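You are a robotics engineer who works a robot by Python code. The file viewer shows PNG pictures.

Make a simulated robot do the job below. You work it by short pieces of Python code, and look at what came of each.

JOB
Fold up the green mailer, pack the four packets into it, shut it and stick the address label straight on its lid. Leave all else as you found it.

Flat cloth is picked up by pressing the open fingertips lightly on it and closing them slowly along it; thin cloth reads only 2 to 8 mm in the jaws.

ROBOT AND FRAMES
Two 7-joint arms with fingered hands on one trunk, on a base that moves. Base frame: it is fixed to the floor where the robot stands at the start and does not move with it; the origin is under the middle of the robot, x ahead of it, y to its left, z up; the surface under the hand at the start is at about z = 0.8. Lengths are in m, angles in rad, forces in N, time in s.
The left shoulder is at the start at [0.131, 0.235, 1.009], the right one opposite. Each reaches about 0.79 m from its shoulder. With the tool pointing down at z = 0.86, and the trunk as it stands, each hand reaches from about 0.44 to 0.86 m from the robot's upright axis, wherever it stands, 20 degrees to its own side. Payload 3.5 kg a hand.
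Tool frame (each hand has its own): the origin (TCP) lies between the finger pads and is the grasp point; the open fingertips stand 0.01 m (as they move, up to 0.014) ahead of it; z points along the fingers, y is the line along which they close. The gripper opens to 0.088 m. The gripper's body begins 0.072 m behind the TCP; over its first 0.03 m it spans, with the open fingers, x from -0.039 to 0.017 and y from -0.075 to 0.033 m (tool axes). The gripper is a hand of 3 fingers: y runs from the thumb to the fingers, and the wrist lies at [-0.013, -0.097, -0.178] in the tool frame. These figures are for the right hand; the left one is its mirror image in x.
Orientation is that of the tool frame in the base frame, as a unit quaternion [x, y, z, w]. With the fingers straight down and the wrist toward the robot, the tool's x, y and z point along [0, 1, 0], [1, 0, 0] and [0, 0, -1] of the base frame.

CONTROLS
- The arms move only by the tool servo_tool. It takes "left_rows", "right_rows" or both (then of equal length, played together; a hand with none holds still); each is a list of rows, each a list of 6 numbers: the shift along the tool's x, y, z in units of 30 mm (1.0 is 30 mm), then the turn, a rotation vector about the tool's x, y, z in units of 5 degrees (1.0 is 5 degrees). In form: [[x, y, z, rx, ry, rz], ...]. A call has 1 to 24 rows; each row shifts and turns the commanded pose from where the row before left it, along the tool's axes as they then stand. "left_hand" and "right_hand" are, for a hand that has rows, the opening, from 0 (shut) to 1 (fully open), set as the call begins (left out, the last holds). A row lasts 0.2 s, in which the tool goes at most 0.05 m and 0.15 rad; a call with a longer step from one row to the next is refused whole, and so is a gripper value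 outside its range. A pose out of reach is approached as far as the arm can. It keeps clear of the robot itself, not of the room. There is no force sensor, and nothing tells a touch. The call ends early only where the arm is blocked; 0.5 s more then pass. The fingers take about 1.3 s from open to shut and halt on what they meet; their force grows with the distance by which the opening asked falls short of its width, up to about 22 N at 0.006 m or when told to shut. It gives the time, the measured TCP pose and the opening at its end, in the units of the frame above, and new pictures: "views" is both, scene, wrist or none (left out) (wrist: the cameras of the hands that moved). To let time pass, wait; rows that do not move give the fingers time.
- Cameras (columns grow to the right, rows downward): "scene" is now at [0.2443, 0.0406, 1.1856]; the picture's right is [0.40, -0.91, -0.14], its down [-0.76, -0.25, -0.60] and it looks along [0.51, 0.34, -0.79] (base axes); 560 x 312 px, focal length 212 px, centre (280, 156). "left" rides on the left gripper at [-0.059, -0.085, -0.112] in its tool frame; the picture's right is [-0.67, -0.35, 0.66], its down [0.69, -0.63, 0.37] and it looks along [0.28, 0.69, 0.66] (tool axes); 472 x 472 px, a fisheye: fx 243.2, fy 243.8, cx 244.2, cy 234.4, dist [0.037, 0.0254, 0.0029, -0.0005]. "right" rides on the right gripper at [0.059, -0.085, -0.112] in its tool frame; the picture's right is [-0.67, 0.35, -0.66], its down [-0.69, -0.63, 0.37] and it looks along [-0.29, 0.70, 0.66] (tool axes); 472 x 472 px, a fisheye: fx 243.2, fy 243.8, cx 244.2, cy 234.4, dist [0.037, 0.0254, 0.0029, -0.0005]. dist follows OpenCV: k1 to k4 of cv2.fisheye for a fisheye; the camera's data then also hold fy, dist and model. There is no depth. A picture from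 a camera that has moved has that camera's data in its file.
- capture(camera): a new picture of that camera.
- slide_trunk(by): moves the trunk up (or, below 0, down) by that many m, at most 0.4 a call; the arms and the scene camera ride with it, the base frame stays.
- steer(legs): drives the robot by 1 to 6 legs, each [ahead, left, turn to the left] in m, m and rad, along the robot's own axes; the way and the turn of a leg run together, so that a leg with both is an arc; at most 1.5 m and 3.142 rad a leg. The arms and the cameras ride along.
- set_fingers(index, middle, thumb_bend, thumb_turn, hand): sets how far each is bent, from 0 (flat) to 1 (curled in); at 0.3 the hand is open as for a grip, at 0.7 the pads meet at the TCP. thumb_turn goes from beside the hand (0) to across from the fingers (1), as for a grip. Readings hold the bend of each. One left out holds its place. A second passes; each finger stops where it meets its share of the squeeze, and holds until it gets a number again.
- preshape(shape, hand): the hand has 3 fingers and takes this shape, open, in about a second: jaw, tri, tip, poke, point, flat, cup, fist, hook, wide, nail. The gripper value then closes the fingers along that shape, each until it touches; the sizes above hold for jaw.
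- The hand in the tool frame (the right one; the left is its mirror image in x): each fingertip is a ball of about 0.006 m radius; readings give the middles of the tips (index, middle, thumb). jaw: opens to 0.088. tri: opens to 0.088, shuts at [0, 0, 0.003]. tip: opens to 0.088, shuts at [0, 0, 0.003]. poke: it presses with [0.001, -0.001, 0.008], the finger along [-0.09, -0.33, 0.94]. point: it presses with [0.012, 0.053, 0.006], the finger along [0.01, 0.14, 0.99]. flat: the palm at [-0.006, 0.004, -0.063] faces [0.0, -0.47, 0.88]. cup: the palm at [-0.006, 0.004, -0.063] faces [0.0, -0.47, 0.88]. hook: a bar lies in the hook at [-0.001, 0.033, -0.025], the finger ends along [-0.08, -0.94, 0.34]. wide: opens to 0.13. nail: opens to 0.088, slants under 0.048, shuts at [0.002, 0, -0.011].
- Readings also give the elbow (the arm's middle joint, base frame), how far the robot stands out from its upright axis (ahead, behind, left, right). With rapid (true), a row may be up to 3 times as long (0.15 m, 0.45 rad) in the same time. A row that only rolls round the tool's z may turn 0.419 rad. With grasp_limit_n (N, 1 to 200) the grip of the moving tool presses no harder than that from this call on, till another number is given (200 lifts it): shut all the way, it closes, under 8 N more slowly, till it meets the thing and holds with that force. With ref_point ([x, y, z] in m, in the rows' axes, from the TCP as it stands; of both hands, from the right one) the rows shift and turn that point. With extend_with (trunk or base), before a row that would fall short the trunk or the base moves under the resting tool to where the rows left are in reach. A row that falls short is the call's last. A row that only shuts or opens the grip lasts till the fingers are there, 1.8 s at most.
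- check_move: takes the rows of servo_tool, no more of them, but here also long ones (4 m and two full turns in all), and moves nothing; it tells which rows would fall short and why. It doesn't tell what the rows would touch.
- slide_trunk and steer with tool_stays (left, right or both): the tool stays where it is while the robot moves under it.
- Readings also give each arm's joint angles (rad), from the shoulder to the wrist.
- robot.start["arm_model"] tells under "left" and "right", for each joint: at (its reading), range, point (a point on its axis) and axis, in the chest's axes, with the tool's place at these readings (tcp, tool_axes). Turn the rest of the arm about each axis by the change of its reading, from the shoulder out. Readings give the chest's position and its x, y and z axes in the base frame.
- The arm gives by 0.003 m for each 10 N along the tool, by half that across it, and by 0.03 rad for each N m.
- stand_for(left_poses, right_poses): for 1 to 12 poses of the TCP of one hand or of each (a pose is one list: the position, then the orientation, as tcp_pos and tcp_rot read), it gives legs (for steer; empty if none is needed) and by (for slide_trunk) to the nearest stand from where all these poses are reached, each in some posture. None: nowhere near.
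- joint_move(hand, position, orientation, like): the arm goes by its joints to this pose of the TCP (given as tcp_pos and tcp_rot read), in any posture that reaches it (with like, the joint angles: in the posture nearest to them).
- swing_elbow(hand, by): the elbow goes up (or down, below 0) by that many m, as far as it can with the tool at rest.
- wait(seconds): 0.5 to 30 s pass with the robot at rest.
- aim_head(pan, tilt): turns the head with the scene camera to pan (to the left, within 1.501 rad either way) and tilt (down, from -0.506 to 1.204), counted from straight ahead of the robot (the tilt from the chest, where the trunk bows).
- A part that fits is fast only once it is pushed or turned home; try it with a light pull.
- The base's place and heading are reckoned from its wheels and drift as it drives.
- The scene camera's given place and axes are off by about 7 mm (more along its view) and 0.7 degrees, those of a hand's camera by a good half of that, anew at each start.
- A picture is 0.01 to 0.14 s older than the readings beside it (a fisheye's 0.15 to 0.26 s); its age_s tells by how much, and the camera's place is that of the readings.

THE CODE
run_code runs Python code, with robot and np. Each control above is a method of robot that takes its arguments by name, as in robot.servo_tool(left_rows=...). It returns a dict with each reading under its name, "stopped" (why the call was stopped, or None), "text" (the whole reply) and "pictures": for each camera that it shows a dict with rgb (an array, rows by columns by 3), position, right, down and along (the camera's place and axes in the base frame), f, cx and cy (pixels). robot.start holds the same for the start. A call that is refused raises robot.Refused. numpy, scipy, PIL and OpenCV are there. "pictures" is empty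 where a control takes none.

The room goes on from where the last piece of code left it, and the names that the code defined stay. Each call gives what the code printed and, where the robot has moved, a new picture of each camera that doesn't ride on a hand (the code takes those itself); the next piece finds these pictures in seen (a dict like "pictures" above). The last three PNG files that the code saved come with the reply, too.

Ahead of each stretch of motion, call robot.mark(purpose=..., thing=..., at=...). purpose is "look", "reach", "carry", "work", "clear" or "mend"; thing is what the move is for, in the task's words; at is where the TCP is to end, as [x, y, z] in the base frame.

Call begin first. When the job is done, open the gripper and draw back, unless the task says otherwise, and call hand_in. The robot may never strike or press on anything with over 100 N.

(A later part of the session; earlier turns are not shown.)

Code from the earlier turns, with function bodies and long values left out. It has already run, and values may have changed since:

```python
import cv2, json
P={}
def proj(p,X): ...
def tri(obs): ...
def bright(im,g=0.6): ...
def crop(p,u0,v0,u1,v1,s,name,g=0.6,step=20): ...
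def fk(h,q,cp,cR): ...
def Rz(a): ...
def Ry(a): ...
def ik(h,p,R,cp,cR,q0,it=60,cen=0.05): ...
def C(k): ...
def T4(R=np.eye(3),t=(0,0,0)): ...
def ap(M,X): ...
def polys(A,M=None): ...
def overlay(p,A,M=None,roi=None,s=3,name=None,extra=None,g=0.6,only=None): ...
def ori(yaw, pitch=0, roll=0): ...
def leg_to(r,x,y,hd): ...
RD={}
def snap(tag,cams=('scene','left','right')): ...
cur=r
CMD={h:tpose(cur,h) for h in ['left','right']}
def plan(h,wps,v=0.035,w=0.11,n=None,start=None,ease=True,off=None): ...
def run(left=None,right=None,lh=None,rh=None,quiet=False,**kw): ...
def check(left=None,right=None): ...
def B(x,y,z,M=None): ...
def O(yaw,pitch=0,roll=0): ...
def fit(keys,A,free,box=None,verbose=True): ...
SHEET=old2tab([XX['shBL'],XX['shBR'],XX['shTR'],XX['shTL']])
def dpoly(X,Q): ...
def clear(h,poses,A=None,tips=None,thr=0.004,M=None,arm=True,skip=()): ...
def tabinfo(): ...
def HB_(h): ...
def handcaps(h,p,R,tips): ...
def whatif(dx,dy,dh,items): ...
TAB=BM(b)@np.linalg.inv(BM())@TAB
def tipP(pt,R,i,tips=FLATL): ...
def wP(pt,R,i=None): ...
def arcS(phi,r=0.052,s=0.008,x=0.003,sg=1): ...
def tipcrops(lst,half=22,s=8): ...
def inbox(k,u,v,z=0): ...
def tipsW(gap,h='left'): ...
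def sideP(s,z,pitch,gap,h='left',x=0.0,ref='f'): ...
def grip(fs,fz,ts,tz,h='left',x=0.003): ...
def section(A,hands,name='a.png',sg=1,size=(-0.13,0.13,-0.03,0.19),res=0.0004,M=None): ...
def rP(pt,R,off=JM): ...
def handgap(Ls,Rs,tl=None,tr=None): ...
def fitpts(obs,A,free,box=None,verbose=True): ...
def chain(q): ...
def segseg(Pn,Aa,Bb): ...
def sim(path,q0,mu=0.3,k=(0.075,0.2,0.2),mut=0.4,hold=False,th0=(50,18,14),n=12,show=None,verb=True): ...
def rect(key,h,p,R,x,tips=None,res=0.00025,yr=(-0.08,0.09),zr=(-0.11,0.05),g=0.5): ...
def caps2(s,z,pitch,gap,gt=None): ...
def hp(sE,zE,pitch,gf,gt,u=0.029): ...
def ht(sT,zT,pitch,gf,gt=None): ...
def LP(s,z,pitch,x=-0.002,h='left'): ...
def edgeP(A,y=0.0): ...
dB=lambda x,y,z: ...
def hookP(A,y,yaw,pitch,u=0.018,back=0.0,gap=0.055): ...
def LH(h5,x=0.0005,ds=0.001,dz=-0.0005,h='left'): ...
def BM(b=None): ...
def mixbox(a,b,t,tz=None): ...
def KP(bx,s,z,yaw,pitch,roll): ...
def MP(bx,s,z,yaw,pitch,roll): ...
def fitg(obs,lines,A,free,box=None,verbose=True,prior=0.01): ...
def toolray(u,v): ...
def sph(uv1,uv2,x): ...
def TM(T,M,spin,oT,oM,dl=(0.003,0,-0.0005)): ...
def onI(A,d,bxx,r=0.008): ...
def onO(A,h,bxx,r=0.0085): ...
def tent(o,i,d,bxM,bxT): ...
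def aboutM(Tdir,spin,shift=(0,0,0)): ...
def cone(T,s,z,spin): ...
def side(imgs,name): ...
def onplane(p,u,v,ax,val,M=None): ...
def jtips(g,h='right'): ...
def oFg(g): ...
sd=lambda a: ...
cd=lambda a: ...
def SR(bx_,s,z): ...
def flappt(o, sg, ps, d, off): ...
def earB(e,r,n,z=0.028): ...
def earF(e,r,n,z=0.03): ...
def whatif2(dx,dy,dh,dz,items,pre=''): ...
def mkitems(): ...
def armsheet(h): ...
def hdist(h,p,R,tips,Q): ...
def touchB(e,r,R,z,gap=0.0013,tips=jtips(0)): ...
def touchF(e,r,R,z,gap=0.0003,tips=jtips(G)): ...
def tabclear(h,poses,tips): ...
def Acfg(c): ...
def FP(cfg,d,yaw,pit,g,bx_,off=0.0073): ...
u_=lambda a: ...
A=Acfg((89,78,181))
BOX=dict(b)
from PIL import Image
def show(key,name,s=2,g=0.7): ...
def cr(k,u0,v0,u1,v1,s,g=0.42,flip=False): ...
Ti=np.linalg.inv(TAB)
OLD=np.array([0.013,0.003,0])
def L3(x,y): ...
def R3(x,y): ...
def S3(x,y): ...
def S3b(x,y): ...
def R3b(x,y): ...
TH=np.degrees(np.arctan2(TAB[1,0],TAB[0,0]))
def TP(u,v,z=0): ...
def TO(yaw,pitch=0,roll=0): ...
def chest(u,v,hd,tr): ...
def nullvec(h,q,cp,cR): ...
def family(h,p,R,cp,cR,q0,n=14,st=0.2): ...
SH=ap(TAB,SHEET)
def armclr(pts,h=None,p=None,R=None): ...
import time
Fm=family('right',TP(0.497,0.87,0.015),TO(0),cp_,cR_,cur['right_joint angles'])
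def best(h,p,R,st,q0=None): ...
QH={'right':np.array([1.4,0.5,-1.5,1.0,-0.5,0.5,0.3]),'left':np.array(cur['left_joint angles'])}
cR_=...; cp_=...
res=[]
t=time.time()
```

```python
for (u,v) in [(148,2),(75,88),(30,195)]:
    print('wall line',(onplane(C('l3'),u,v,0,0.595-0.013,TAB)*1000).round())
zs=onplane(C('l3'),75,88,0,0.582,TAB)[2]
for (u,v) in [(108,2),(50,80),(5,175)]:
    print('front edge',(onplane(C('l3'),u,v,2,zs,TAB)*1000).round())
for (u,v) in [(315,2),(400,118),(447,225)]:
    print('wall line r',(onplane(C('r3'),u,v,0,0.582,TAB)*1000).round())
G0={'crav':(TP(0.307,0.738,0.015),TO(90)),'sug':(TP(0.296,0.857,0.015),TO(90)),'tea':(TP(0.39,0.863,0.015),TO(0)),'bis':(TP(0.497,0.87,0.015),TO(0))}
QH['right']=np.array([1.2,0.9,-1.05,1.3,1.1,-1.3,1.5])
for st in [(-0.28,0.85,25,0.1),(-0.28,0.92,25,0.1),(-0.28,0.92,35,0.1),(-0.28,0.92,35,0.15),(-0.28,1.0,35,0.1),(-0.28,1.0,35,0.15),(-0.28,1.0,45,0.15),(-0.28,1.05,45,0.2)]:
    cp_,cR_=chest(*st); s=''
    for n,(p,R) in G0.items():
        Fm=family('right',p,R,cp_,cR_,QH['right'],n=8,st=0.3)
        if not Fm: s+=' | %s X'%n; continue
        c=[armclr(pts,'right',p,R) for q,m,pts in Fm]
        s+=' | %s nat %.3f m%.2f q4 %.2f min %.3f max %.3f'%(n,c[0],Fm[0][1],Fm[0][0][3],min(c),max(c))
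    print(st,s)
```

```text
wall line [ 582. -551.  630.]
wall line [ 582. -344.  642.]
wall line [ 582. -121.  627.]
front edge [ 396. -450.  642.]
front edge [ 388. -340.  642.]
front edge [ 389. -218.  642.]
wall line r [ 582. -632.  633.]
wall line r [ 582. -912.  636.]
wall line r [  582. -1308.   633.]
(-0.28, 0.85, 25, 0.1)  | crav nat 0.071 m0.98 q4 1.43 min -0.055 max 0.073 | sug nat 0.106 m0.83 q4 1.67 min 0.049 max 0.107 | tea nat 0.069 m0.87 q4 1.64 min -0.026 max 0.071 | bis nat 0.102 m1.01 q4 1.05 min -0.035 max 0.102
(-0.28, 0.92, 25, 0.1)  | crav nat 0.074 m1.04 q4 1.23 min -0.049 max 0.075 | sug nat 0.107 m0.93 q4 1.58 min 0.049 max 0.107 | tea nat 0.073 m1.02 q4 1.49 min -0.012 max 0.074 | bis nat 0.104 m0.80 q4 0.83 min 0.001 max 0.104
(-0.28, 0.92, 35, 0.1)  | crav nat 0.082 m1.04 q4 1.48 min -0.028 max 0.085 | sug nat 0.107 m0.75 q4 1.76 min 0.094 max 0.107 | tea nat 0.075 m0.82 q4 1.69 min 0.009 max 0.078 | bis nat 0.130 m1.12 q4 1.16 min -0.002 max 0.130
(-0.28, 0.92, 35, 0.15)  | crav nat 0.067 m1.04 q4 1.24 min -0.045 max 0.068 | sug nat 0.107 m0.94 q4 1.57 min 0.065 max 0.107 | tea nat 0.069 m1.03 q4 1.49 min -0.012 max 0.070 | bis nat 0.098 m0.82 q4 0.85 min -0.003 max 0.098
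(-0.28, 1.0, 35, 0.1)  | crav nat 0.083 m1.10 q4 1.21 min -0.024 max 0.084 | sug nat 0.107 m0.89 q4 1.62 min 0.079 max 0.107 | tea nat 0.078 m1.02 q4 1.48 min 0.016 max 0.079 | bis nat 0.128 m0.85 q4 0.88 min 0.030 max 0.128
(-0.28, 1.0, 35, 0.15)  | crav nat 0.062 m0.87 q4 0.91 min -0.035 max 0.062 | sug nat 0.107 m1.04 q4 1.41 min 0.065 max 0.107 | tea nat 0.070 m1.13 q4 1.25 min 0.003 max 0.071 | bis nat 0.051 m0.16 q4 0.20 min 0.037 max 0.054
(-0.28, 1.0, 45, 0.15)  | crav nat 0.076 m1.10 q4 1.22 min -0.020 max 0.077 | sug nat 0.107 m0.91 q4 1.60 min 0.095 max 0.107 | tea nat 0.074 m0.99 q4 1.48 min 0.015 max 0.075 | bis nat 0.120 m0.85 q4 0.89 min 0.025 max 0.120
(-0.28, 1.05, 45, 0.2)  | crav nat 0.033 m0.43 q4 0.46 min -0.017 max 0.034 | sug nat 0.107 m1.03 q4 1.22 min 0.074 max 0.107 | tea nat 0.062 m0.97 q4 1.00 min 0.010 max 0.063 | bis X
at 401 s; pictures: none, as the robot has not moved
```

```python
print('leg foot',(onplane(C('s3'),345,271,2,-0.8,TAB)*1000).round())
def robframe(r):
    x,y,hd=r['robot x, y, heading']; return T4(Rz(np.degrees(hd)),(x,y,0))
def topview(k,z,M,xr,yr,res=0.002,g=0.6):
    p=C(k); xs=np.arange(xr[1],xr[0],-res); ys=np.arange(yr[1],yr[0],-res)
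    X=np.stack(np.meshgrid(xs,ys,indexing='ij')+[np.full((len(xs),len(ys)),z)] if isinstance(np.meshgrid(xs,ys),list) else list(np.meshgrid(xs,ys,indexing='ij'))+[np.full((len(xs),len(ys)),z)],-1)
    uv=proj(p,ap(M,X.reshape(-1,3))).reshape(len(xs),len(ys),2).astype(np.float32)
    return cv2.remap(bright(p['rgb'],g),uv[...,0],uv[...,1],cv2.INTER_CUBIC)
def grid(o,xr,yr,res,step):
    o=o.copy()
    for x in np.arange(np.ceil(xr[0]/step)*step,xr[1],step):
        i=int((xr[1]-x)/res); cv2.line(o,(0,i),(12,i),(255,255,0),1); cv2.putText(o,'%d'%round(x*1000),(14,i+4),0,0.35,(255,255,0),1)
        for y in np.arange(np.ceil(yr[0]/step)*step,yr[1],step): cv2.circle(o,(int((yr[1]-y)/res),i),1,(255,0,0),-1)
    for y in np.arange(np.ceil(yr[0]/step)*step,yr[1],step):
        j=int((yr[1]-y)/res); cv2.line(o,(j,0),(j,12),(255,255,0),1); cv2.putText(o,'%d'%round(y*1000),(j-12,24),0,0.35,(255,255,0),1)
    return o
xr=(-0.1,0.45); yr=(-0.45,0.45)
ims=[grid(topview(k,0.15,robframe(RD.get(k) or robot.start),xr,yr),xr,yr,0.002,0.1) for k in ['r145','r3','s1','l3','r130','l131']]
Image.fromarray(np.vstack([np.hstack(ims[:3]),np.hstack(ims[3:])])).save('a.png')
```

```text
leg foot [  33. -982. -800.]
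at 401 s; pictures: a.png
```

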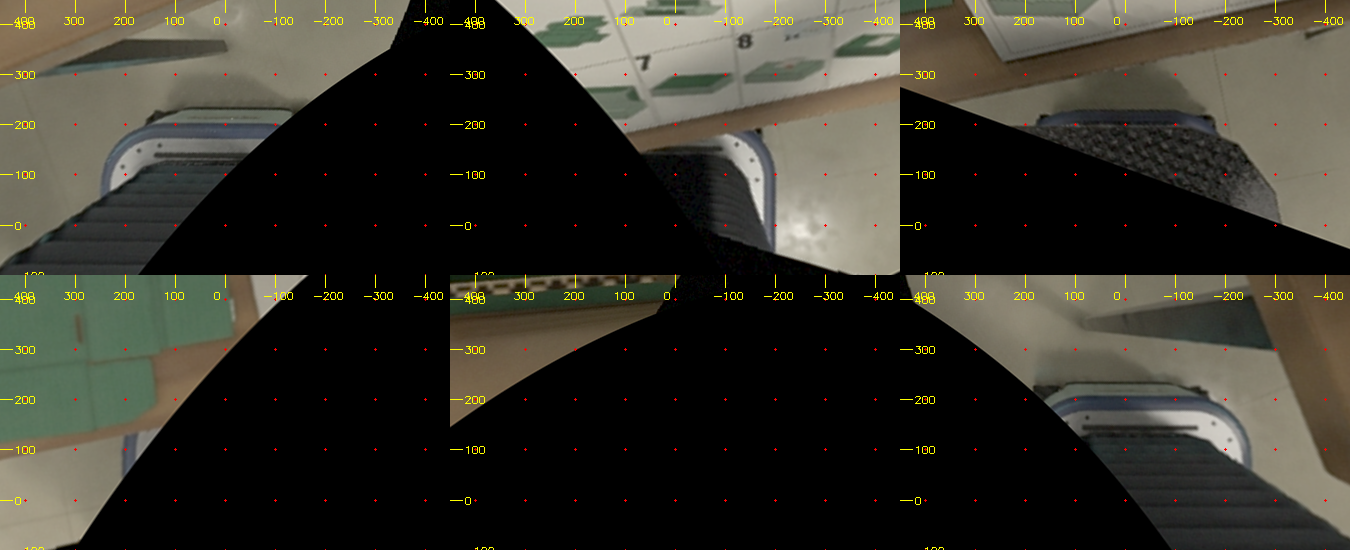

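```python
def RBF(st):
    c=TP(st[0],st[1]); c[2]=0; return T4(Rz(TH+st[2]),c)
def stand_now(r=None):
    r=r or cur; x,y,hd=r['robot x, y, heading']; t=ap(Ti,(x,y,0)); return (t[0],-t[1],np.degrees(hd)-TH,r['trunk travel left (down, up)'][0]*-1-0.1)
def rel(st,x,y,z,yaw,pitch=0,roll=0):
    M=RBF(st); return ap(M,(x,y,z)),M[:3,:3]@ori(yaw,pitch,roll)
def xfer(pose,s0,s1):
    M=RBF(s1)@np.linalg.inv(RBF(s0)); return ap(M,pose[0])+[0,0,s1[3]-s0[3]],M[:3,:3]@pose[1]
def simarm(h,q,st,poses,cen=0.02):
    cp_,cR_=chest(*st); mc=9; mm=9; me=0
    for p,R in poses:
        q,e,m,pts=ik(h,p,R,cp_,cR_,q,it=14,cen=cen); mc=min(mc,armclr(pts,h,p,R)); mm=min(mm,m); me=max(me,e)
    return q,'clr %.3f margin %.2f err %.4f elbow %s q %s'%(mc,mm,me,(ap(Ti,pts[3])*[1,-1,1]).round(2),q.round(2))
def simdrive(h,q,sts,cpl=None):
    mc=(9,)
    for s0,s1 in zip(sts[:-1],sts[1:]):
        r={'robot x, y, heading':[*RBF(s0)[:2,3],np.radians(TH+s0[2])]}; lg=leg_to(r,*RBF(s1)[:2,3],np.radians(TH+s1[2]))
        for f in np.linspace(0,1,21):
            w=lg[2]*f
            V=np.eye(2) if abs(w)<1e-6 else np.array([[np.sin(w),-(1-np.cos(w))],[1-np.cos(w),np.sin(w)]])/w
            d=RBF(s0)[:2,:2]@V@(np.array(lg[:2])*f); t=ap(Ti,np.r_[RBF(s0)[:2,3]+d,0]); st=(t[0],-t[1],s0[2]+np.degrees(w),s0[3]+(s1[3]-s0[3])*f)
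            p,R,pts,_=fk(h,q,*chest(*st)); c=armclr(pts,h,p,R)
            if c<mc[0]: mc=(round(c,3),np.round(st,2).tolist())
            if f==0.5: mid=np.round(st,3).tolist()
    return mc,mid
S0=stand_now(); print(np.round(S0,3))
for SP_,SQ in [((-0.295,0.92,42,0.15),(-0.30,0.25,5,0.15)),((-0.295,0.90,38,0.13),(-0.32,0.2,0,0.13))]:
    print('-----',SP_,SQ)
    q=np.array(cur['right_joint angles'])
    trav=(0.46,-0.17,1.14)
    L=plan('right',[(B(-0.03,-0.11,0.12),O(90,8)),rel(S0,trav[0],trav[1],trav[2]+0.2-SP_[3],48)])
    q,s=simarm('right',q,S0,L); print('lift',s)
    pose=xfer(L[-1],S0,S0[:3]+(SP_[3],)); q,s=simarm('right',q,S0[:3]+(SP_[3],),[pose]*2)
    print('drive',simdrive('right',q,[S0[:3]+(SP_[3],),SP_])); pose=xfer(L[-1],S0,SP_)
    for n,pl in [('crav',(B(0,0.03,0.015),O(90))),('sug',(B(0,-0.06,0.015),O(0))),('tea',(B(0,0.04,0.04),O(90))),('bis',(B(0,-0.045,0.04),O(90)))]:
        g=G0[n]; L=plan('right',[(g[0]+[0,0,0.30]+TAB[:3,0]*(0.33-ap(Ti,g[0])[0])*0.5,g[1]),(g[0]+[0,0,0.12],g[1]),g],start=pose); q,s=simarm('right',q,SP_,L); print(n,'down',s)
        tp=rel(SP_,*trav,48 if n in('crav',) else 10)
        L=plan('right',[(g[0]+[0,0,0.12],g[1]),(g[0]+[0,0,0.30]+TAB[:3,0]*(0.33-ap(Ti,g[0])[0])*0.5,g[1]),tp],start=g); q,s=simarm('right',q,SP_,L); print('   up',s)
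        print('   drive',simdrive('right',q,[SP_,SQ])); pose=xfer(tp,SP_,SQ)
        L=plan('right',[(pl[0]+[0,0,0.15],pl[1]),pl],start=pose); q,s=simarm('right',q,SQ,L); print('   place',s)
        tp=rel(SQ,*trav,48 if n in('crav',) else -10)
        L=plan('right',[(pl[0]+[0,0,0.15],pl[1]),tp],start=pl); q,s=simarm('right',q,SQ,L); print('   up',s)
        print('   drive',simdrive('right',q,[SQ,SP_])); pose=xfer(tp,SQ,SP_)
```

```text
[ -0.301  -0.048 -21.968   0.201]
----- (-0.295, 0.92, 42, 0.15) (-0.3, 0.25, 5, 0.15)
lift clr 0.123 margin 0.17 err 0.0000 elbow [-0.24  0.47  0.44] q [ 1.22  1.15 -0.6   1.93 -2.06  1.66  2.83]
drive ((0.099, [-0.3, 0.92, 42.0, 0.15]), [-0.437, 0.437, 10.016, 0.15])
crav down clr 0.052 margin 0.21 err 0.0000 elbow [0.18 1.08 0.25] q [ 0.83  0.95 -0.8   1.32 -1.91  0.98  2.33]
   up clr 0.052 margin 0.06 err 0.0000 elbow [0.21 1.1  0.42] q [ 1.4   1.32 -0.76  2.01 -1.88  1.5   2.94]
   drive ((0.1, [-0.3, 0.92, 42.0, 0.15]), [-0.352, 0.585, 23.5, 0.15])
   place clr 0.029 margin 0.02 err 0.0097 elbow [0.   0.47 0.16] q [ 0.9   0.22 -0.88  1.49 -2.83  1.31  2.87]
   up clr 0.029 margin 0.03 err 0.0000 elbow [0.02 0.67 0.34] q [ 1.16  1.04 -0.34  1.99 -2.27  1.95  2.75]
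   drive ((0.048, [-0.35, 0.69, 29.05, 0.15]), [-0.352, 0.585, 23.5, 0.15])
sug down clr 0.054 margin 0.30 err 0.0000 elbow [0.15 1.19 0.24] q [ 0.43  1.13 -0.46  1.59 -1.89  1.04  2.21]
   up clr 0.054 margin 0.02 err 0.0820 elbow [0.21 1.03 0.34] q [ 1.22  0.94 -0.37  2.14 -2.84  2.46  2.98]
   drive ((0.031, [-0.34, 0.72, 30.9, 0.15]), [-0.352, 0.585, 23.5, 0.15])
   place clr 0.033 margin 0.02 err 0.7051 elbow [-0.07  0.56  0.12] q [ 0.57  0.44 -0.82  2.3  -2.84  2.07  2.98]
   up clr 0.033 margin 0.02 err 0.7050 elbow [0.04 0.64 0.37] q [ 1.34  0.98 -0.52  2.15 -2.84  2.65  2.98]
   drive ((0.057, [-0.34, 0.72, 30.9, 0.15]), [-0.352, 0.585, 23.5, 0.15])
tea down clr 0.039 margin 0.02 err 0.3547 elbow [0.09 1.12 0.13] q [ 0.36  0.62  0.01  1.74 -2.84  1.58  2.98]
   up clr 0.039 margin 0.02 err 0.3525 elbow [0.21 1.03 0.34] q [ 1.22  0.94 -0.37  2.14 -2.84  2.46  2.98]
   drive ((0.031, [-0.34, 0.72, 30.9, 0.15]), [-0.352, 0.585, 23.5, 0.15])
   place clr 0.031 margin 0.02 err 0.1004 elbow [0.01 0.46 0.18] q [ 0.96  0.21 -0.89  1.49 -2.81  1.35  2.89]
   up clr 0.031 margin 0.02 err 0.2158 elbow [0.04 0.64 0.37] q [ 1.34  0.98 -0.52  2.15 -2.84  2.65  2.98]
   drive ((0.057, [-0.34, 0.72, 30.9, 0.15]), [-0.352, 0.585, 23.5, 0.15])
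bis down clr 0.090 margin 0.02 err 0.2315 elbow [0.15 1.06 0.19] q [ 0.69  0.67 -0.05  1.08 -2.84  1.27  2.98]
   up clr 0.086 margin 0.02 err 0.2319 elbow [0.21 1.03 0.34] q [ 1.22  0.94 -0.37  2.14 -2.84  2.46  2.98]
   drive ((0.031, [-0.34, 0.72, 30.9, 0.15]), [-0.352, 0.585, 23.5, 0.15])
   place clr 0.018 margin 0.02 err 0.0871 elbow [-0.01  0.54  0.16] q [ 0.79  0.42 -0.86  1.84 -2.84  1.44  2.89]
   up clr 0.019 margin 0.02 err 0.2158 elbow [0.04 0.64 0.37] q [ 1.34  0.98 -0.52  2.15 -2.84  2.65  2.98]
   drive ((0.057, [-0.34, 0.72, 30.9, 0.15]), [-0.352, 0.585, 23.5, 0.15])
----- (-0.295, 0.9, 38, 0.13) (-0.32, 0.2, 0, 0.13)
lift clr 0.123 margin 0.18 err 0.0000 elbow [-0.24  0.47  0.45] q [ 1.28  1.16 -0.61  1.9  -2.03  1.69  2.82]
drive ((0.097, [-0.3, 0.9, 38.0, 0.13]), [-0.425, 0.427, 8.016, 0.13])
crav down clr 0.052 margin 0.21 err 0.0000 elbow [0.19 1.09 0.24] q [ 0.92  0.97 -0.84  1.39 -1.89  1.01  2.35]
   up clr 0.052 margin 0.06 err 0.0000 elbow [0.2  1.12 0.42] q [ 1.52  1.36 -0.8   2.   -1.82  1.5   2.94]
   drive ((0.098, [-0.3, 0.9, 38.0, 0.13]), [-0.366, 0.552, 19.0, 0.13])
   place clr 0.047 margin 0.02 err 0.0113 elbow [-0.02  0.46  0.16] q [ 0.98  0.29 -0.89  1.53 -2.7   1.32  2.79]
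   up clr 0.047 margin 0.08 err 0.0000 elbow [-0.03  0.65  0.34] q [ 1.25  1.08 -0.35  1.99 -2.23  1.97  2.76]
   drive ((0.06, [-0.35, 0.69, 26.6, 0.13]), [-0.366, 0.552, 19.0, 0.13])
sug down clr 0.054 margin 0.29 err 0.0000 elbow [0.15 1.19 0.24] q [ 0.53  1.18 -0.53  1.64 -1.84  1.05  2.21]
   up clr 0.055 margin 0.02 err 0.0695 elbow [0.21 1.03 0.34] q [ 1.31  0.97 -0.37  2.13 -2.84  2.52  2.98]
   drive ((0.037, [-0.34, 0.73, 28.5, 0.13]), [-0.366, 0.552, 19.0, 0.13])
   place clr 0.056 margin 0.02 err 0.6473 elbow [-0.08  0.54  0.12] q [ 0.68  0.48 -0.81  2.27 -2.84  2.12  2.98]
   up clr 0.057 margin 0.02 err 0.6423 elbow [-0.    0.62  0.37] q [ 1.44  1.02 -0.53  2.14 -2.84  2.71  2.98]
   drive ((0.063, [-0.34, 0.73, 28.5, 0.13]), [-0.366, 0.552, 19.0, 0.13])
tea down clr 0.041 margin 0.02 err 0.3394 elbow [0.1  1.12 0.12] q [ 0.43  0.67 -0.05  1.76 -2.84  1.65  2.98]
   up clr 0.041 margin 0.02 err 0.3363 elbow [0.21 1.03 0.34] q [ 1.31  0.97 -0.37  2.13 -2.84  2.52  2.98]
   drive ((0.037, [-0.34, 0.73, 28.5, 0.13]), [-0.366, 0.552, 19.0, 0.13])
   place clr 0.049 margin 0.02 err 0.0775 elbow [-0.    0.45  0.17] q [ 1.04  0.28 -0.88  1.53 -2.68  1.36  2.81]
   up clr 0.049 margin 0.02 err 0.2001 elbow [-0.    0.62  0.37] q [ 1.44  1.02 -0.53  2.14 -2.84  2.71  2.98]
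   drive ((0.063, [-0.34, 0.73, 28.5, 0.13]), [-0.366, 0.552, 19.0, 0.13])
bis down clr 0.094 margin 0.02 err 0.2219 elbow [0.15 1.06 0.17] q [ 0.76  0.7  -0.11  1.13 -2.84  1.33  2.98]
   up clr 0.089 margin 0.02 err 0.2215 elbow [0.21 1.03 0.34] q [ 1.31  0.97 -0.37  2.13 -2.84  2.52  2.98]
   drive ((0.037, [-0.34, 0.73, 28.5, 0.13]), [-0.366, 0.552, 19.0, 0.13])
   place clr 0.034 margin 0.02 err 0.0681 elbow [-0.04  0.52  0.15] q [ 0.85  0.47 -0.79  1.85 -2.73  1.48  2.75]
   up clr 0.035 margin 0.02 err 0.2001 elbow [-0.    0.62  0.37] q [ 1.44  1.02 -0.53  2.14 -2.84  2.71  2.98]
   drive ((0.063, [-0.34, 0.73, 28.5, 0.13]), [-0.366, 0.552, 19.0, 0.13])
at 401 s; pictures: none, as the robot has not moved
```

```python
def cycle(SP_,SQ,trav,cen,qs):
    print('-----',SP_,SQ,cen)
    pose=rel(SP_,*trav,48); q=ik('right',*pose,*chest(*SP_),qs,cen=0)[0]; print('q',q.round(2))
    print('drive',simdrive('right',q,[S0[:3]+(SP_[3],),SP_]))
    for n,pl,y0,y1 in [('crav',(B(0,0.03,0.015),O(90)),48,48),('sug',(B(0,-0.06,0.015),O(0)),10,-30),('tea',(B(0,0.04,0.04),O(90)),10,10),('bis',(B(0,-0.045,0.04),O(90)),10,10)]:
        g=G0[n]; via=(g[0]+[0,0,0.28]+TAB[:3,0]*(0.30-ap(Ti,g[0])[0])*0.5,g[1])
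        L=plan('right',[via,(g[0]+[0,0,0.12],g[1]),g],start=pose); q,s=simarm('right',q,SP_,L,cen); print(n,'down',s)
        tp=rel(SP_,*trav,y0)
        L=plan('right',[(g[0]+[0,0,0.12],g[1]),via,tp],start=g); q,s=simarm('right',q,SP_,L,cen); print('   up',s)
        print('   drive',simdrive('right',q,[SP_,SQ])[0]); pose=xfer(tp,SP_,SQ)
        L=plan('right',[(pl[0]+[0,0,0.15],pl[1]),pl],start=pose); q,s=simarm('right',q,SQ,L,cen); print('   place',s)
        tp=rel(SQ,*trav,y1)
        L=plan('right',[(pl[0]+[0,0,0.15],pl[1]),tp],start=pl); q,s=simarm('right',q,SQ,L,cen); print('   up',s)
        print('   drive',simdrive('right',q,[SQ,SP_])[0]); pose=xfer(tp,SQ,SP_)
for cen in (0,0.02):
    cycle((-0.295,0.92,40,0.14),(-0.31,0.2,0,0.14),(0.46,-0.2,1.14),cen,[1.8,1.3,-1.2,1.9,1.3,-1.5,0.5])
```

```text
----- (-0.295, 0.92, 40, 0.14) (-0.31, 0.2, 0, 0.14) 0
q [ 1.68  1.51 -1.11  2.    2.25 -1.29  0.45]
drive ((0.098, [-0.3, 0.92, 40.0, 0.14]), [-0.432, 0.437, 9.016, 0.14])
crav down clr 0.051 margin 0.57 err 0.0000 elbow [0.2  1.08 0.29] q [ 1.08  1.03 -1.18  1.34  1.93 -0.77 -0.34]
   up clr 0.051 margin 0.51 err 0.0000 elbow [0.18 1.16 0.46] q [ 1.68  1.51 -1.12  2.    2.25 -1.28  0.45]
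   drive (0.098, [-0.31, 0.89, 38.0, 0.14])
   place clr 0.043 margin 0.49 err 0.0000 elbow [0.04 0.47 0.27] q [ 1.34  0.46 -1.44  1.54  1.24 -0.84  0.61]
   up clr 0.045 margin 0.49 err 0.0000 elbow [-0.1   0.69  0.46] q [ 1.68  1.51 -1.11  2.    2.25 -1.28  0.45]
   drive (0.098, [-0.3, 0.92, 40.0, 0.14])
sug down clr 0.054 margin 0.40 err 0.0000 elbow [0.19 1.18 0.33] q [ 0.96  1.38 -1.26  1.62  2.11 -0.6  -0.58]
   up clr 0.054 margin 0.35 err 0.0000 elbow [0.18 1.14 0.48] q [ 1.84  1.47 -1.22  2.16  1.94 -1.54  1.46]
   drive (0.098, [-0.35, 0.38, 10.0, 0.14])
   place clr 0.109 margin 0.02 err 0.0150 elbow [0.06 0.4  0.36] q [ 1.73  0.3  -1.9   1.78  1.51 -1.74  2.98]
   up clr 0.113 margin 0.02 err 0.0148 elbow [-0.06  0.62  0.54] q [ 2.2   1.28 -1.61  2.13  2.1  -1.93  2.4 ]
   drive (0.098, [-0.36, 0.67, 26.0, 0.14])
tea down clr 0.057 margin 0.40 err 0.0000 elbow [0.21 1.1  0.36] q [ 1.37  1.21 -1.74  1.57  1.11 -1.12  2.12]
   up clr 0.057 margin 0.35 err 0.0000 elbow [0.17 1.14 0.5 ] q [ 2.    1.49 -1.41  2.17  1.93 -1.44  1.43]
   drive (0.098, [-0.35, 0.38, 10.0, 0.14])
   place clr 0.051 margin 0.35 err 0.0000 elbow [0.05 0.47 0.29] q [ 1.42  0.46 -1.45  1.55  1.31 -0.85  0.63]
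   up clr 0.054 margin 0.35 err 0.0000 elbow [-0.1   0.67  0.5 ] q [ 1.99  1.49 -1.41  2.17  1.93 -1.44  1.43]
   drive (0.098, [-0.34, 0.78, 32.0, 0.14])
bis down clr 0.098 margin 0.36 err 0.0000 elbow [0.21 1.05 0.33] q [ 1.33  1.03 -1.67  0.96  1.35 -0.85  1.55]
   up clr 0.101 margin 0.35 err 0.0000 elbow [0.17 1.14 0.5 ] q [ 2.    1.49 -1.41  2.17  1.93 -1.44  1.43]
   drive (0.098, [-0.35, 0.38, 10.0, 0.14])
   place clr 0.036 margin 0.33 err 0.0000 elbow [0.03 0.55 0.3 ] q [ 1.34  0.72 -1.47  1.87  1.19 -0.85  0.73]
   up clr 0.042 margin 0.33 err 0.0000 elbow [-0.1   0.67  0.5 ] q [ 2.    1.49 -1.42  2.17  1.93 -1.44  1.43]
   drive (0.098, [-0.34, 0.78, 32.0, 0.14])
----- (-0.295, 0.92, 40, 0.14) (-0.31, 0.2, 0, 0.14) 0.02
q [ 1.68  1.51 -1.11  2.    2.25 -1.29  0.45]
drive ((0.098, [-0.3, 0.92, 40.0, 0.14]), [-0.432, 0.437, 9.016, 0.14])
crav down clr 0.051 margin 0.58 err 0.0000 elbow [0.19 1.08 0.25] q [ 0.93  0.96 -0.9   1.33  1.8  -0.95 -0.28]
   up clr 0.051 margin 0.52 err 0.0000 elbow [0.2  1.14 0.41] q [ 1.38  1.4  -0.7   1.99  2.22 -1.51  0.58]
   drive (0.098, [-0.31, 0.89, 38.0, 0.14])
   place clr 0.038 margin 0.50 err 0.0000 elbow [0.02 0.48 0.22] q [ 1.15  0.41 -1.19  1.54  1.22 -1.06  0.51]
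   up clr 0.039 margin 0.50 err 0.0000 elbow [-0.08  0.69  0.42] q [ 1.41  1.42 -0.75  1.99  2.22 -1.48  0.57]
   drive (0.098, [-0.3, 0.92, 40.0, 0.14])
sug down clr 0.054 margin 0.48 err 0.0000 elbow [0.16 1.19 0.25] q [ 0.53  1.17 -0.56  1.61  1.84 -1.01 -0.36]
   up clr 0.054 margin 0.36 err 0.0000 elbow [0.2  1.13 0.44] q [ 1.54  1.38 -0.83  2.15  1.97 -1.77  1.54]
   drive (0.098, [-0.35, 0.38, 10.0, 0.14])
   place clr 0.110 margin 0.02 err 0.0154 elbow [0.06 0.4  0.36] q [ 1.74  0.3  -1.9   1.78  1.51 -1.73  2.98]
   up clr 0.109 margin 0.02 err 0.0146 elbow [-0.07  0.62  0.55] q [ 2.33  1.27 -1.76  2.13  2.07 -1.82  2.36]
   drive (0.098, [-0.36, 0.67, 26.0, 0.14])
tea down clr 0.057 margin 0.40 err 0.0000 elbow [0.21 1.11 0.33] q [ 1.19  1.21 -1.47  1.57  1.09 -1.22  2.05]
   up clr 0.057 margin 0.35 err 0.0000 elbow [0.19 1.14 0.47] q [ 1.74  1.45 -1.1   2.16  1.95 -1.6   1.48]
   drive (0.098, [-0.35, 0.38, 10.0, 0.14])
   place clr 0.044 margin 0.36 err 0.0000 elbow [0.04 0.47 0.25] q [ 1.25  0.42 -1.24  1.55  1.28 -1.04  0.56]
   up clr 0.045 margin 0.35 err 0.0000 elbow [-0.08  0.68  0.47] q [ 1.75  1.46 -1.11  2.16  1.95 -1.6   1.48]
   drive (0.098, [-0.34, 0.78, 32.0, 0.14])
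bis down clr 0.102 margin 0.36 err 0.0000 elbow [0.21 1.07 0.3 ] q [ 1.15  1.02 -1.27  0.96  1.2  -1.01  1.48]
   up clr 0.101 margin 0.35 err 0.0000 elbow [0.19 1.14 0.46] q [ 1.69  1.44 -1.03  2.16  1.95 -1.64  1.49]
   drive (0.098, [-0.35, 0.38, 10.0, 0.14])
   place clr 0.030 margin 0.34 err 0.0000 elbow [0.01 0.55 0.24] q [ 1.13  0.67 -1.21  1.87  1.23 -1.08  0.62]
   up clr 0.033 margin 0.34 err 0.0000 elbow [-0.08  0.68  0.47] q [ 1.75  1.46 -1.11  2.16  1.95 -1.6   1.48]
   drive (0.098, [-0.34, 0.78, 32.0, 0.14])
at 401 s; pictures: none, as the robot has not moved
```

```python
SPK=(-0.295,0.92,40,0.14); SPL=(-0.33,0.13,-8,0.14); TRAV=(0.46,-0.2,1.14)
cycle(SPK,SPL,TRAV,0.02,[1.8,1.3,-1.2,1.9,1.3,-1.5,0.5])
S0=stand_now()
pR=CMD['right'][0]
LR=plan('right',[(pR+[0,0,0.075],CMD['right'][1]),(B(-0.085,-0.125,0.22),O(75,15))],v=0.035)
parkL=rel(S0,0.33,0.36,1.12,-50,10)
pL=CMD['left'][0]
LL=plan('left',[(pL+dB(-0.01,0.015,0.045),CMD['left'][1]),(B(-0.07,0.06,0.22),O(-60,15)),parkL],v=0.04)
print(len(LR),len(LL))
clear('right',LR,A); clear('left',LL,A); handgap(LL,LR)
q0=np.array(cur['right_joint angles']); cp_=np.array(cur['chest position']); cR_=np.array(cur['chest axes']).T
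for p,R in LR: q0=ik('right',p,R,cp_,cR_,q0,it=14,cen=0.02)[0]
tgt=rel(S0,TRAV[0],TRAV[1],TRAV[2]+0.06,48)
q1=ik('right',*tgt,cp_,cR_,[1.68,1.51,-1.11,2.,2.25,-1.29,0.45],cen=0)[0]; print(q0.round(2),q1.round(2))
Mi=np.linalg.inv(BM())
for f in np.linspace(0,1,11):
    p,R,pts,_=fk('right',q0+(q1-q0)*f,cp_,cR_); cs=handcaps('right',p,R,jtips(0.3,'right')); X=np.concatenate([np.linspace(a,b_,6) for a,b_,_,_ in cs])
    print(round(f,1),ap(Mi,p).round(3),'sheet %.3f'%armclr(pts,'right',p,R),'box %.3f'%min(dpoly(X,Q).min() for Q in polys(A,BM()).values()))
```

```text
----- (-0.295, 0.92, 40, 0.14) (-0.33, 0.13, -8, 0.14) 0.02
q [ 1.68  1.51 -1.11  2.    2.25 -1.29  0.45]
drive ((0.098, [-0.3, 0.92, 40.0, 0.14]), [-0.432, 0.437, 9.016, 0.14])
crav down clr 0.051 margin 0.58 err 0.0000 elbow [0.19 1.08 0.25] q [ 0.93  0.96 -0.9   1.33  1.8  -0.95 -0.28]
   up clr 0.051 margin 0.52 err 0.0000 elbow [0.2  1.14 0.41] q [ 1.38  1.4  -0.7   1.99  2.22 -1.51  0.58]
   drive (0.098, [-0.31, 0.88, 37.6, 0.14])
   place clr 0.084 margin 0.52 err 0.0000 elbow [-0.04  0.44  0.21] q [ 1.13  0.38 -1.11  1.44  1.38 -1.07  0.19]
   up clr 0.085 margin 0.52 err 0.0000 elbow [-0.17  0.64  0.42] q [ 1.39  1.41 -0.72  1.99  2.22 -1.5   0.58]
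   drive (0.098, [-0.3, 0.92, 40.0, 0.14])
sug down clr 0.054 margin 0.49 err 0.0000 elbow [0.15 1.19 0.24] q [ 0.52  1.15 -0.53  1.6   1.83 -1.03 -0.36]
   up clr 0.054 margin 0.36 err 0.0000 elbow [0.2  1.13 0.43] q [ 1.53  1.38 -0.83  2.15  1.97 -1.78  1.54]
   drive (0.098, [-0.34, 0.81, 32.8, 0.14])
   place clr 0.121 margin 0.21 err 0.0000 elbow [0.   0.43 0.31] q [ 1.52  0.42 -1.7   1.78  1.32 -1.83  2.76]
   up clr 0.121 margin 0.23 err 0.0000 elbow [-0.15  0.58  0.55] q [ 2.27  1.28 -1.7   2.13  2.08 -1.87  2.38]
   drive (0.098, [-0.36, 0.77, 30.4, 0.14])
tea down clr 0.057 margin 0.40 err 0.0000 elbow [0.21 1.11 0.33] q [ 1.18  1.21 -1.46  1.57  1.09 -1.23  2.05]
   up clr 0.057 margin 0.35 err 0.0000 elbow [0.19 1.14 0.47] q [ 1.74  1.45 -1.1   2.16  1.95 -1.6   1.48]
   drive (0.098, [-0.34, 0.81, 32.8, 0.14])
   place clr 0.089 margin 0.36 err 0.0000 elbow [-0.03  0.44  0.24] q [ 1.23  0.4  -1.16  1.45  1.44 -1.06  0.25]
   up clr 0.090 margin 0.35 err 0.0000 elbow [-0.17  0.63  0.47] q [ 1.74  1.45 -1.09  2.16  1.95 -1.6   1.48]
   drive (0.098, [-0.34, 0.81, 32.8, 0.14])
bis down clr 0.102 margin 0.37 err 0.0000 elbow [0.21 1.07 0.29] q [ 1.14  1.02 -1.26  0.96  1.2  -1.01  1.48]
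   up clr 0.101 margin 0.35 err 0.0000 elbow [0.19 1.14 0.46] q [ 1.69  1.44 -1.03  2.16  1.95 -1.64  1.49]
   drive (0.098, [-0.34, 0.81, 32.8, 0.14])
   place clr 0.075 margin 0.36 err 0.0000 elbow [-0.06  0.52  0.24] q [ 1.1   0.65 -1.13  1.74  1.43 -1.07  0.26]
   up clr 0.078 margin 0.35 err 0.0000 elbow [-0.17  0.63  0.47] q [ 1.75  1.45 -1.11  2.16  1.95 -1.6   1.48]
   drive (0.098, [-0.34, 0.81, 32.8, 0.14])
8 16
right n 8 joint margin 0.34 ikerr 0.0000 {}
left n 16 joint margin 0.02 ikerr 0.4411 {}
hand gap (np.float64(0.01), 2, 'tip0', 'palm')
[ 0.6   1.08 -0.54  2.18 -1.93  1.09  2.53] [ 1.62  1.42 -1.16  1.92  2.22 -1.27  0.41]
0.0 [-0.085 -0.125  0.22 ] sheet 0.241 box 0.149
0.1 [-0.091 -0.087  0.274] sheet 0.250 box 0.163
0.2 [-0.081 -0.063  0.334] sheet 0.251 box 0.176
0.3 [-0.054 -0.052  0.39 ] sheet 0.253 box 0.183
0.4 [-0.014 -0.057  0.433] sheet 0.258 box 0.191
0.5 [ 0.031 -0.073  0.454] sheet 0.260 box 0.194
0.6 [ 0.067 -0.098  0.454] sheet 0.260 box 0.190
0.7 [ 0.084 -0.127  0.437] sheet 0.262 box 0.182
0.8 [ 0.075 -0.153  0.415] sheet 0.256 box 0.177
0.9 [ 0.042 -0.174  0.399] sheet 0.243 box 0.173
1.0 [-0.009 -0.189  0.398] sheet 0.261 box 0.189
at 401 s; pictures: none, as the robot has not moved
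```

```python
for park in [(0.33,0.36,1.12,-50,10),(0.33,0.36,1.12,-80,15),(0.35,0.33,1.10,-80,35),(0.40,0.28,1.10,-70,30),(0.38,0.25,1.08,-60,35)]:
    parkL=rel(S0,*park)
    LL=plan('left',[(pL+dB(0.0,0.025,0.045),CMD['left'][1]),(B(-0.05,0.06,0.2),O(-70,22)),parkL],v=0.04)
    q=np.array(cur['left_joint angles']); out=[]
    for p,R in LL:
        q,e,m,pts=ik('left',p,R,cp_,cR_,q,it=14,cen=0.02); out.append(q.round(1).tolist()+[round(e,3)])
    print(park); [print('   ',o) for o in out[::3]+out[-1:]]
```

```text
(0.33, 0.36, 1.12, -50, 10)
    [1.6, 0.4, -1.9, 1.3, 0.4, 0.2, 1.1, np.float64(0.0)]
    [1.6, 0.7, -1.9, 1.7, 0.4, 0.1, 1.1, np.float64(0.0)]
    [1.7, 1.2, -1.9, 2.0, 0.4, 0.1, 1.1, np.float64(0.0)]
    [2.1, 1.5, -2.4, 2.2, 0.2, 0.2, 1.3, np.float64(0.0)]
    [2.2, 2.0, -2.3, 2.3, -1.1, 0.7, 2.2, np.float64(0.0)]
    [1.8, 2.2, -1.9, 2.2, -1.1, 0.9, 2.0, np.float64(0.0)]
    [1.8, 2.2, -1.9, 2.2, -1.1, 0.9, 2.0, np.float64(0.0)]
(0.33, 0.36, 1.12, -80, 15)
    [1.6, 0.4, -1.9, 1.3, 0.4, 0.2, 1.1, np.float64(0.0)]
    [1.6, 0.7, -1.9, 1.7, 0.4, 0.1, 1.1, np.float64(0.0)]
    [1.7, 1.2, -2.0, 2.0, 0.3, 0.2, 1.1, np.float64(0.0)]
    [1.9, 1.5, -2.2, 2.1, -0.1, 0.5, 1.3, np.float64(0.0)]
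    [1.9, 1.9, -2.0, 2.1, -0.6, 1.0, 1.4, np.float64(0.0)]
    [1.7, 2.0, -1.8, 1.9, -0.8, 1.4, 1.2, np.float64(0.0)]
    [1.7, 2.0, -1.8, 1.9, -0.8, 1.4, 1.2, np.float64(0.0)]
(0.35, 0.33, 1.1, -80, 35)
    [1.6, 0.4, -1.9, 1.3, 0.4, 0.2, 1.1, np.float64(0.0)]
    [1.6, 0.7, -1.9, 1.7, 0.4, 0.1, 1.1, np.float64(0.0)]
    [1.6, 1.2, -1.9, 2.0, 0.3, 0.2, 1.1, np.float64(0.0)]
    [1.6, 1.6, -2.0, 2.1, -0.0, 0.6, 1.1, np.float64(0.0)]
    [1.4, 1.8, -1.8, 2.0, -0.3, 1.1, 0.9, np.float64(0.0)]
    [1.3, 1.9, -1.7, 1.8, -0.3, 1.3, 0.8, np.float64(0.0)]
(0.4, 0.28, 1.1, -70, 30)
    [1.6, 0.4, -1.9, 1.3, 0.4, 0.2, 1.1, np.float64(0.0)]
    [1.6, 0.7, -1.9, 1.7, 0.4, 0.1, 1.1, np.float64(0.0)]
    [1.6, 1.1, -1.9, 2.0, 0.3, 0.2, 1.1, np.float64(0.0)]
    [1.7, 1.5, -2.0, 2.1, 0.1, 0.4, 1.1, np.float64(0.0)]
    [1.6, 1.8, -1.8, 2.0, -0.2, 0.8, 1.1, np.float64(0.0)]
    [1.5, 1.8, -1.8, 2.0, -0.2, 0.9, 1.1, np.float64(0.0)]
(0.38, 0.25, 1.08, -60, 35)
    [1.6, 0.4, -1.9, 1.3, 0.4, 0.2, 1.1, np.float64(0.0)]
    [1.6, 0.7, -1.9, 1.7, 0.4, 0.1, 1.1, np.float64(0.0)]
    [1.6, 1.2, -1.9, 2.0, 0.3, 0.1, 1.1, np.float64(0.0)]
    [1.4, 1.6, -1.8, 2.2, 0.2, 0.3, 1.0, np.float64(0.0)]
    [1.3, 1.9, -1.6, 2.2, 0.2, 0.6, 0.9, np.float64(0.0)]
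    [1.3, 1.9, -1.6, 2.2, 0.2, 0.6, 0.9, np.float64(0.0)]
at 401 s; pictures: none, as the robot has not moved
```

```python
parkL=rel(S0,0.40,0.28,1.10,-75,30)
LL=plan('left',[(pL+dB(0.0,0.025,0.045),CMD['left'][1]),(B(-0.04,0.07,0.2),O(-70,22)),parkL],v=0.042)
LR=[CMD['right']]*2+plan('right',[(pR+[0,0,0.075],CMD['right'][1]),(B(-0.085,-0.125,0.22),O(75,15))],v=0.033)
q=np.array(cur['left_joint angles'])
for p,R in LL: q,e,m,pts=ik('left',p,R,cp_,cR_,q,it=14,cen=0.02); print(pts[3].round(2),end=' ')
print(); clear('right',LR,A); clear('left',LL,A); handgap(LL,LR); check(LL,LR)
print(max(r['left_elbow'][1] for r in RD.values()))
```

```text
[0.25 0.69 1.21] [0.25 0.71 1.24] [0.25 0.75 1.25] [0.25 0.79 1.26] [0.23 0.83 1.28] [0.22 0.87 1.29] [0.2 0.9 1.3] [0.17 0.93 1.31] [0.14 0.96 1.32] [0.11 0.98 1.32] [0.09 1.   1.32] [0.07 1.01 1.32] [0.06 1.01 1.32] 
right n 10 joint margin 0.33 ikerr 0.0000 {}
left n 13 joint margin 0.50 ikerr 0.0000 {}
hand gap (np.float64(0.027), 0, 'tip0', 'palm')
left every row is in reach
left fingertips at the last pose, as now bent (base frame): [[0.297, 0.726, 1.098], [0.305, 0.752, 1.134], [0.292, 0.749, 1.129]]
right every row is in reach
right fingertips at the last pose, as now bent (base frame): [[0.221, 0.342, 1.024], [0.233, 0.336, 1.024], [0.208, 0.309, 1.016]]
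1.0152
at 401 s; pictures: scene
```

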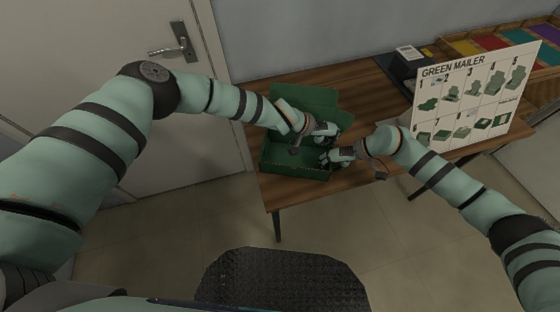

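```python
robot.mark(purpose='clear',thing='green mailer',at=LR[-1][0].tolist())
run(left=LL,right=LR)
print(cur['left_joint angles'],cur['right_joint angles'],cur['left_elbow'],cur['right_elbow'])
snap('149')
side([crop(P['s149'],230,60,390,200,4.5,None),crop(P['l149'],200,100,472,400,2.4,None)],'a.png'); show('r149','b.png',2)
```

```text
left tcp(box) [-102.9  285.9  297.8] err mm [-2.9 -0.2 -0.2] deg [ 0.2 -0.   0.1] w 0.0 bend [0.71, 0.93, 1.0, 1.0] 
   tips(box) [[-103.7, 284.3, 295.5], [-102.7, 310.0, 330.6], [-114.3, 303.8, 326.5]]
right tcp(box) [ -84.4 -126.6  220.9] err mm [ 0.6 -1.6  0.9] deg [ 0.2 -0.2  0. ] w 0.0241 bend [0.59, 0.59, 0.59, 1.0] 
   tips(box) [[-84.6, -107.1, 222.4], [-71.6, -110.9, 223.0], [-88.8, -142.9, 214.5]]
[1.902, 1.777, -2.197, 1.925, -0.215, 0.993, 1.021] [0.539, 1.03, -0.442, 2.192, -1.974, 1.176, 2.491] [0.0562, 1.0124, 1.3318] [-0.0537, 0.0224, 1.0952]
at 405 s; pictures: scene, a.png, b.png
```

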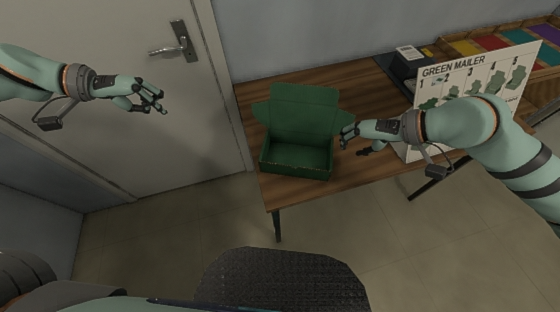

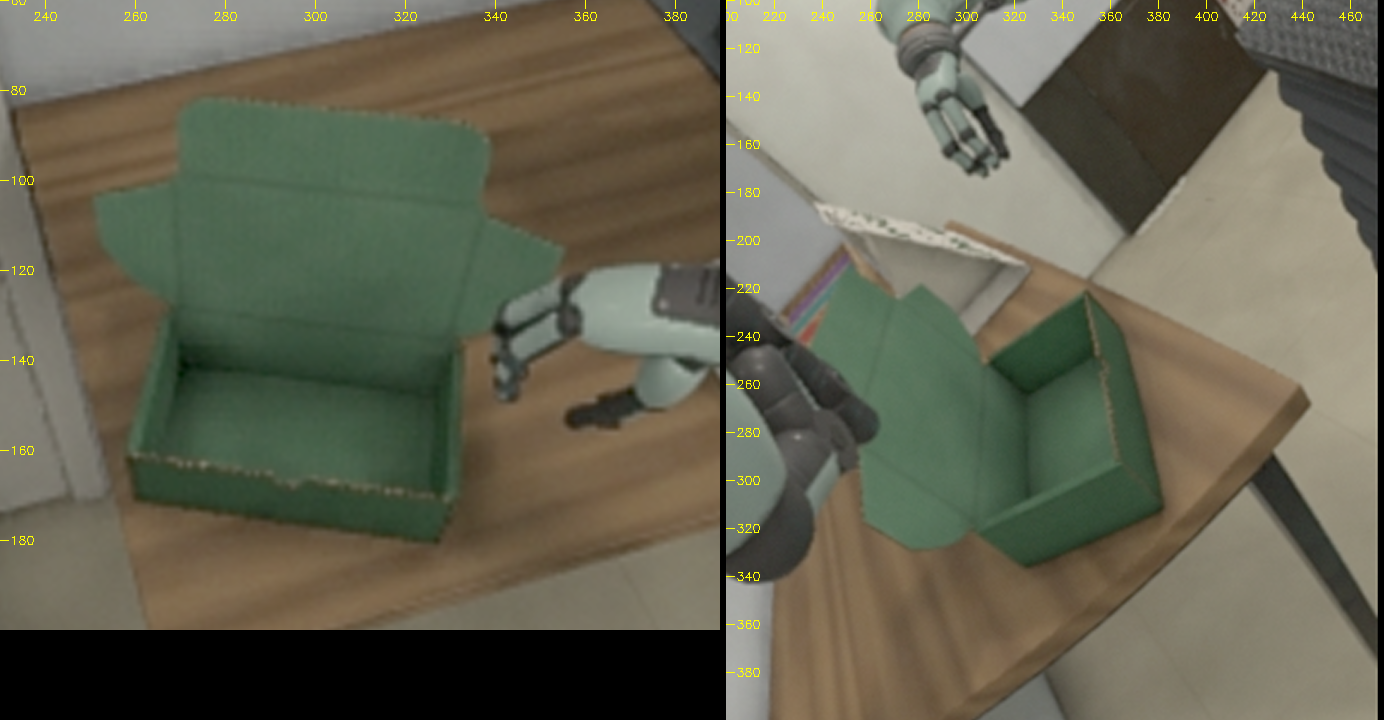

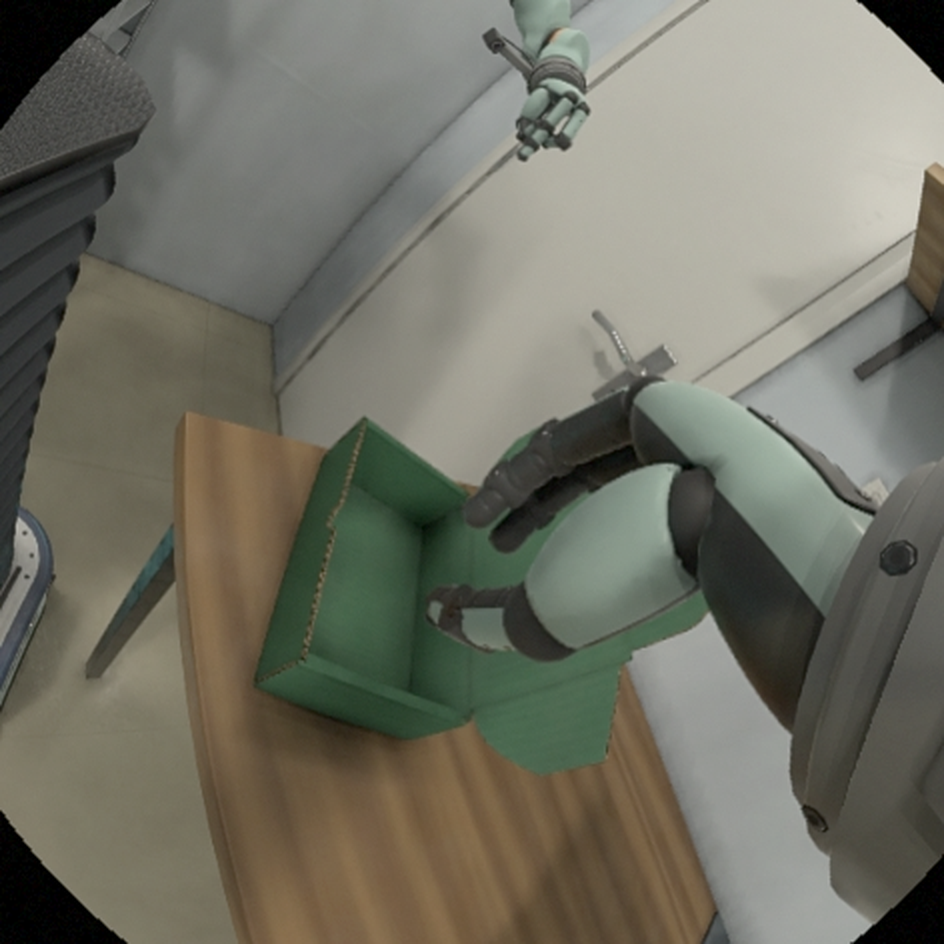

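```python
b,A=fit(['s149','l149','r149'],A,['x','y','h','B','lid','flap','wL','wR'],box=BOX)
BOX=dict(b); BOX.update(z=0.802,rx=0,ry=0); print(BOX); tabinfo()
side([overlay(C('l149'),A,roi=(220,190,400,350),s=4),overlay(C('r149'),A,roi=(110,190,370,400),s=3)],'a.png')
overlay(C('s149'),A,roi=(240,70,370,190),s=6,name='b.png');
```

```text
{'x': 0.3317, 'y': 0.4261, 'h': -13.4, 'B': 81.8, 'lid': 6.3, 'flap': 2.2, 'wL': 3.1, 'wR': 8.6} sens [2.61 3.   4.27 4.22 2.85 0.7  0.66 0.98]
{'x': 0.33174823142858817, 'y': 0.4261495218695753, 'z': 0.802, 'h': -13.406545298138877, 'rx': 0, 'ry': 0}
FL [130. -16.]; FR [  35. -216.]; ftopL [71.  9.]; ftopR [ -21. -187.]; lidL0 [ 301. -109.]; lidL1 [ 410. -160.]; wing [398. -92.]; rflap [ -18. -339.]; rout [   8. -275.]; c [ 141. -144.];
at 405 s; pictures: a.png, b.png
```

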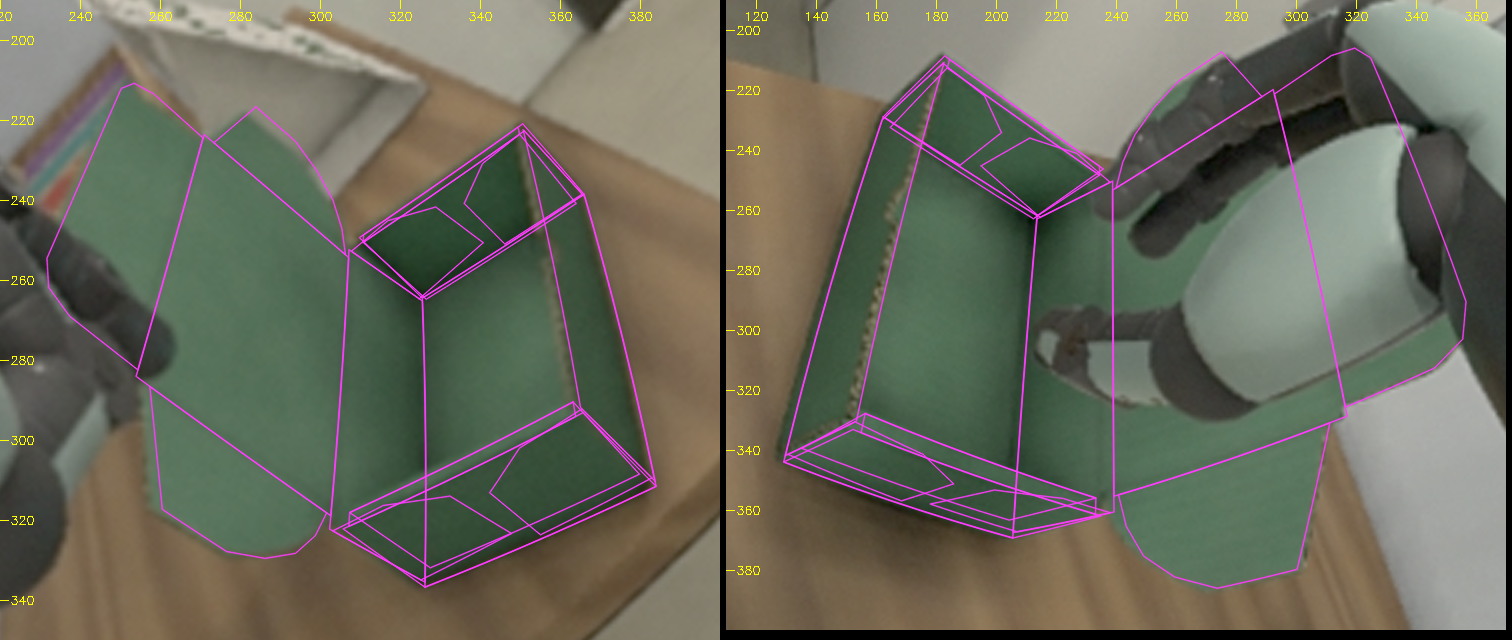

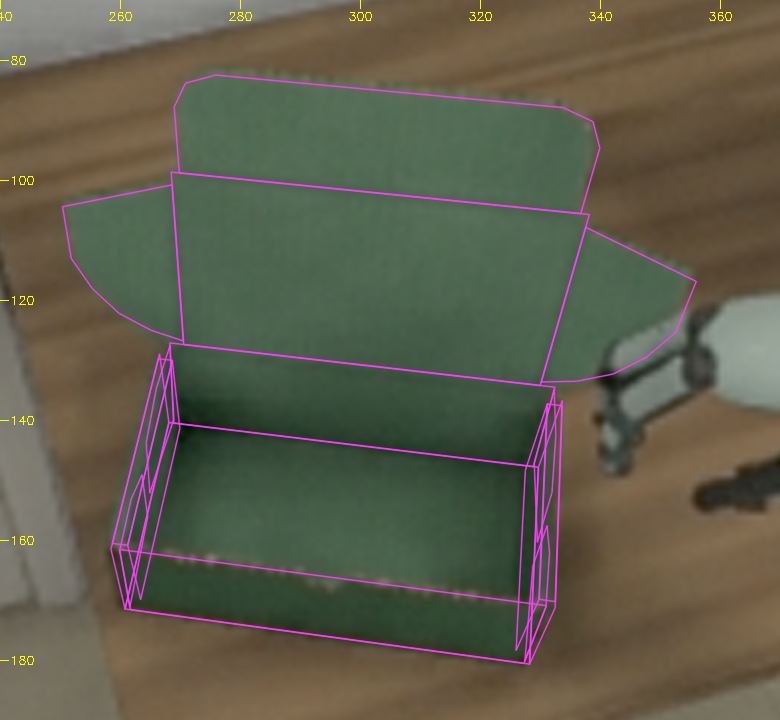

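```python
xr=(-1.3,0.3); yr=(-1.9,0.6)
ims=[grid(topview(k,-0.8,TAB,xr,yr,res=0.004),xr,yr,0.004,0.2) for k in ['l149','l145','s149','r149','s2','s1']]
Image.fromarray(np.vstack([np.hstack(ims[:2]),np.hstack(ims[2:4]),np.hstack(ims[4:])])).save('a.png'); show('l149','b.png',2)
```

```text
at 405 s; pictures: a.png, b.png
```

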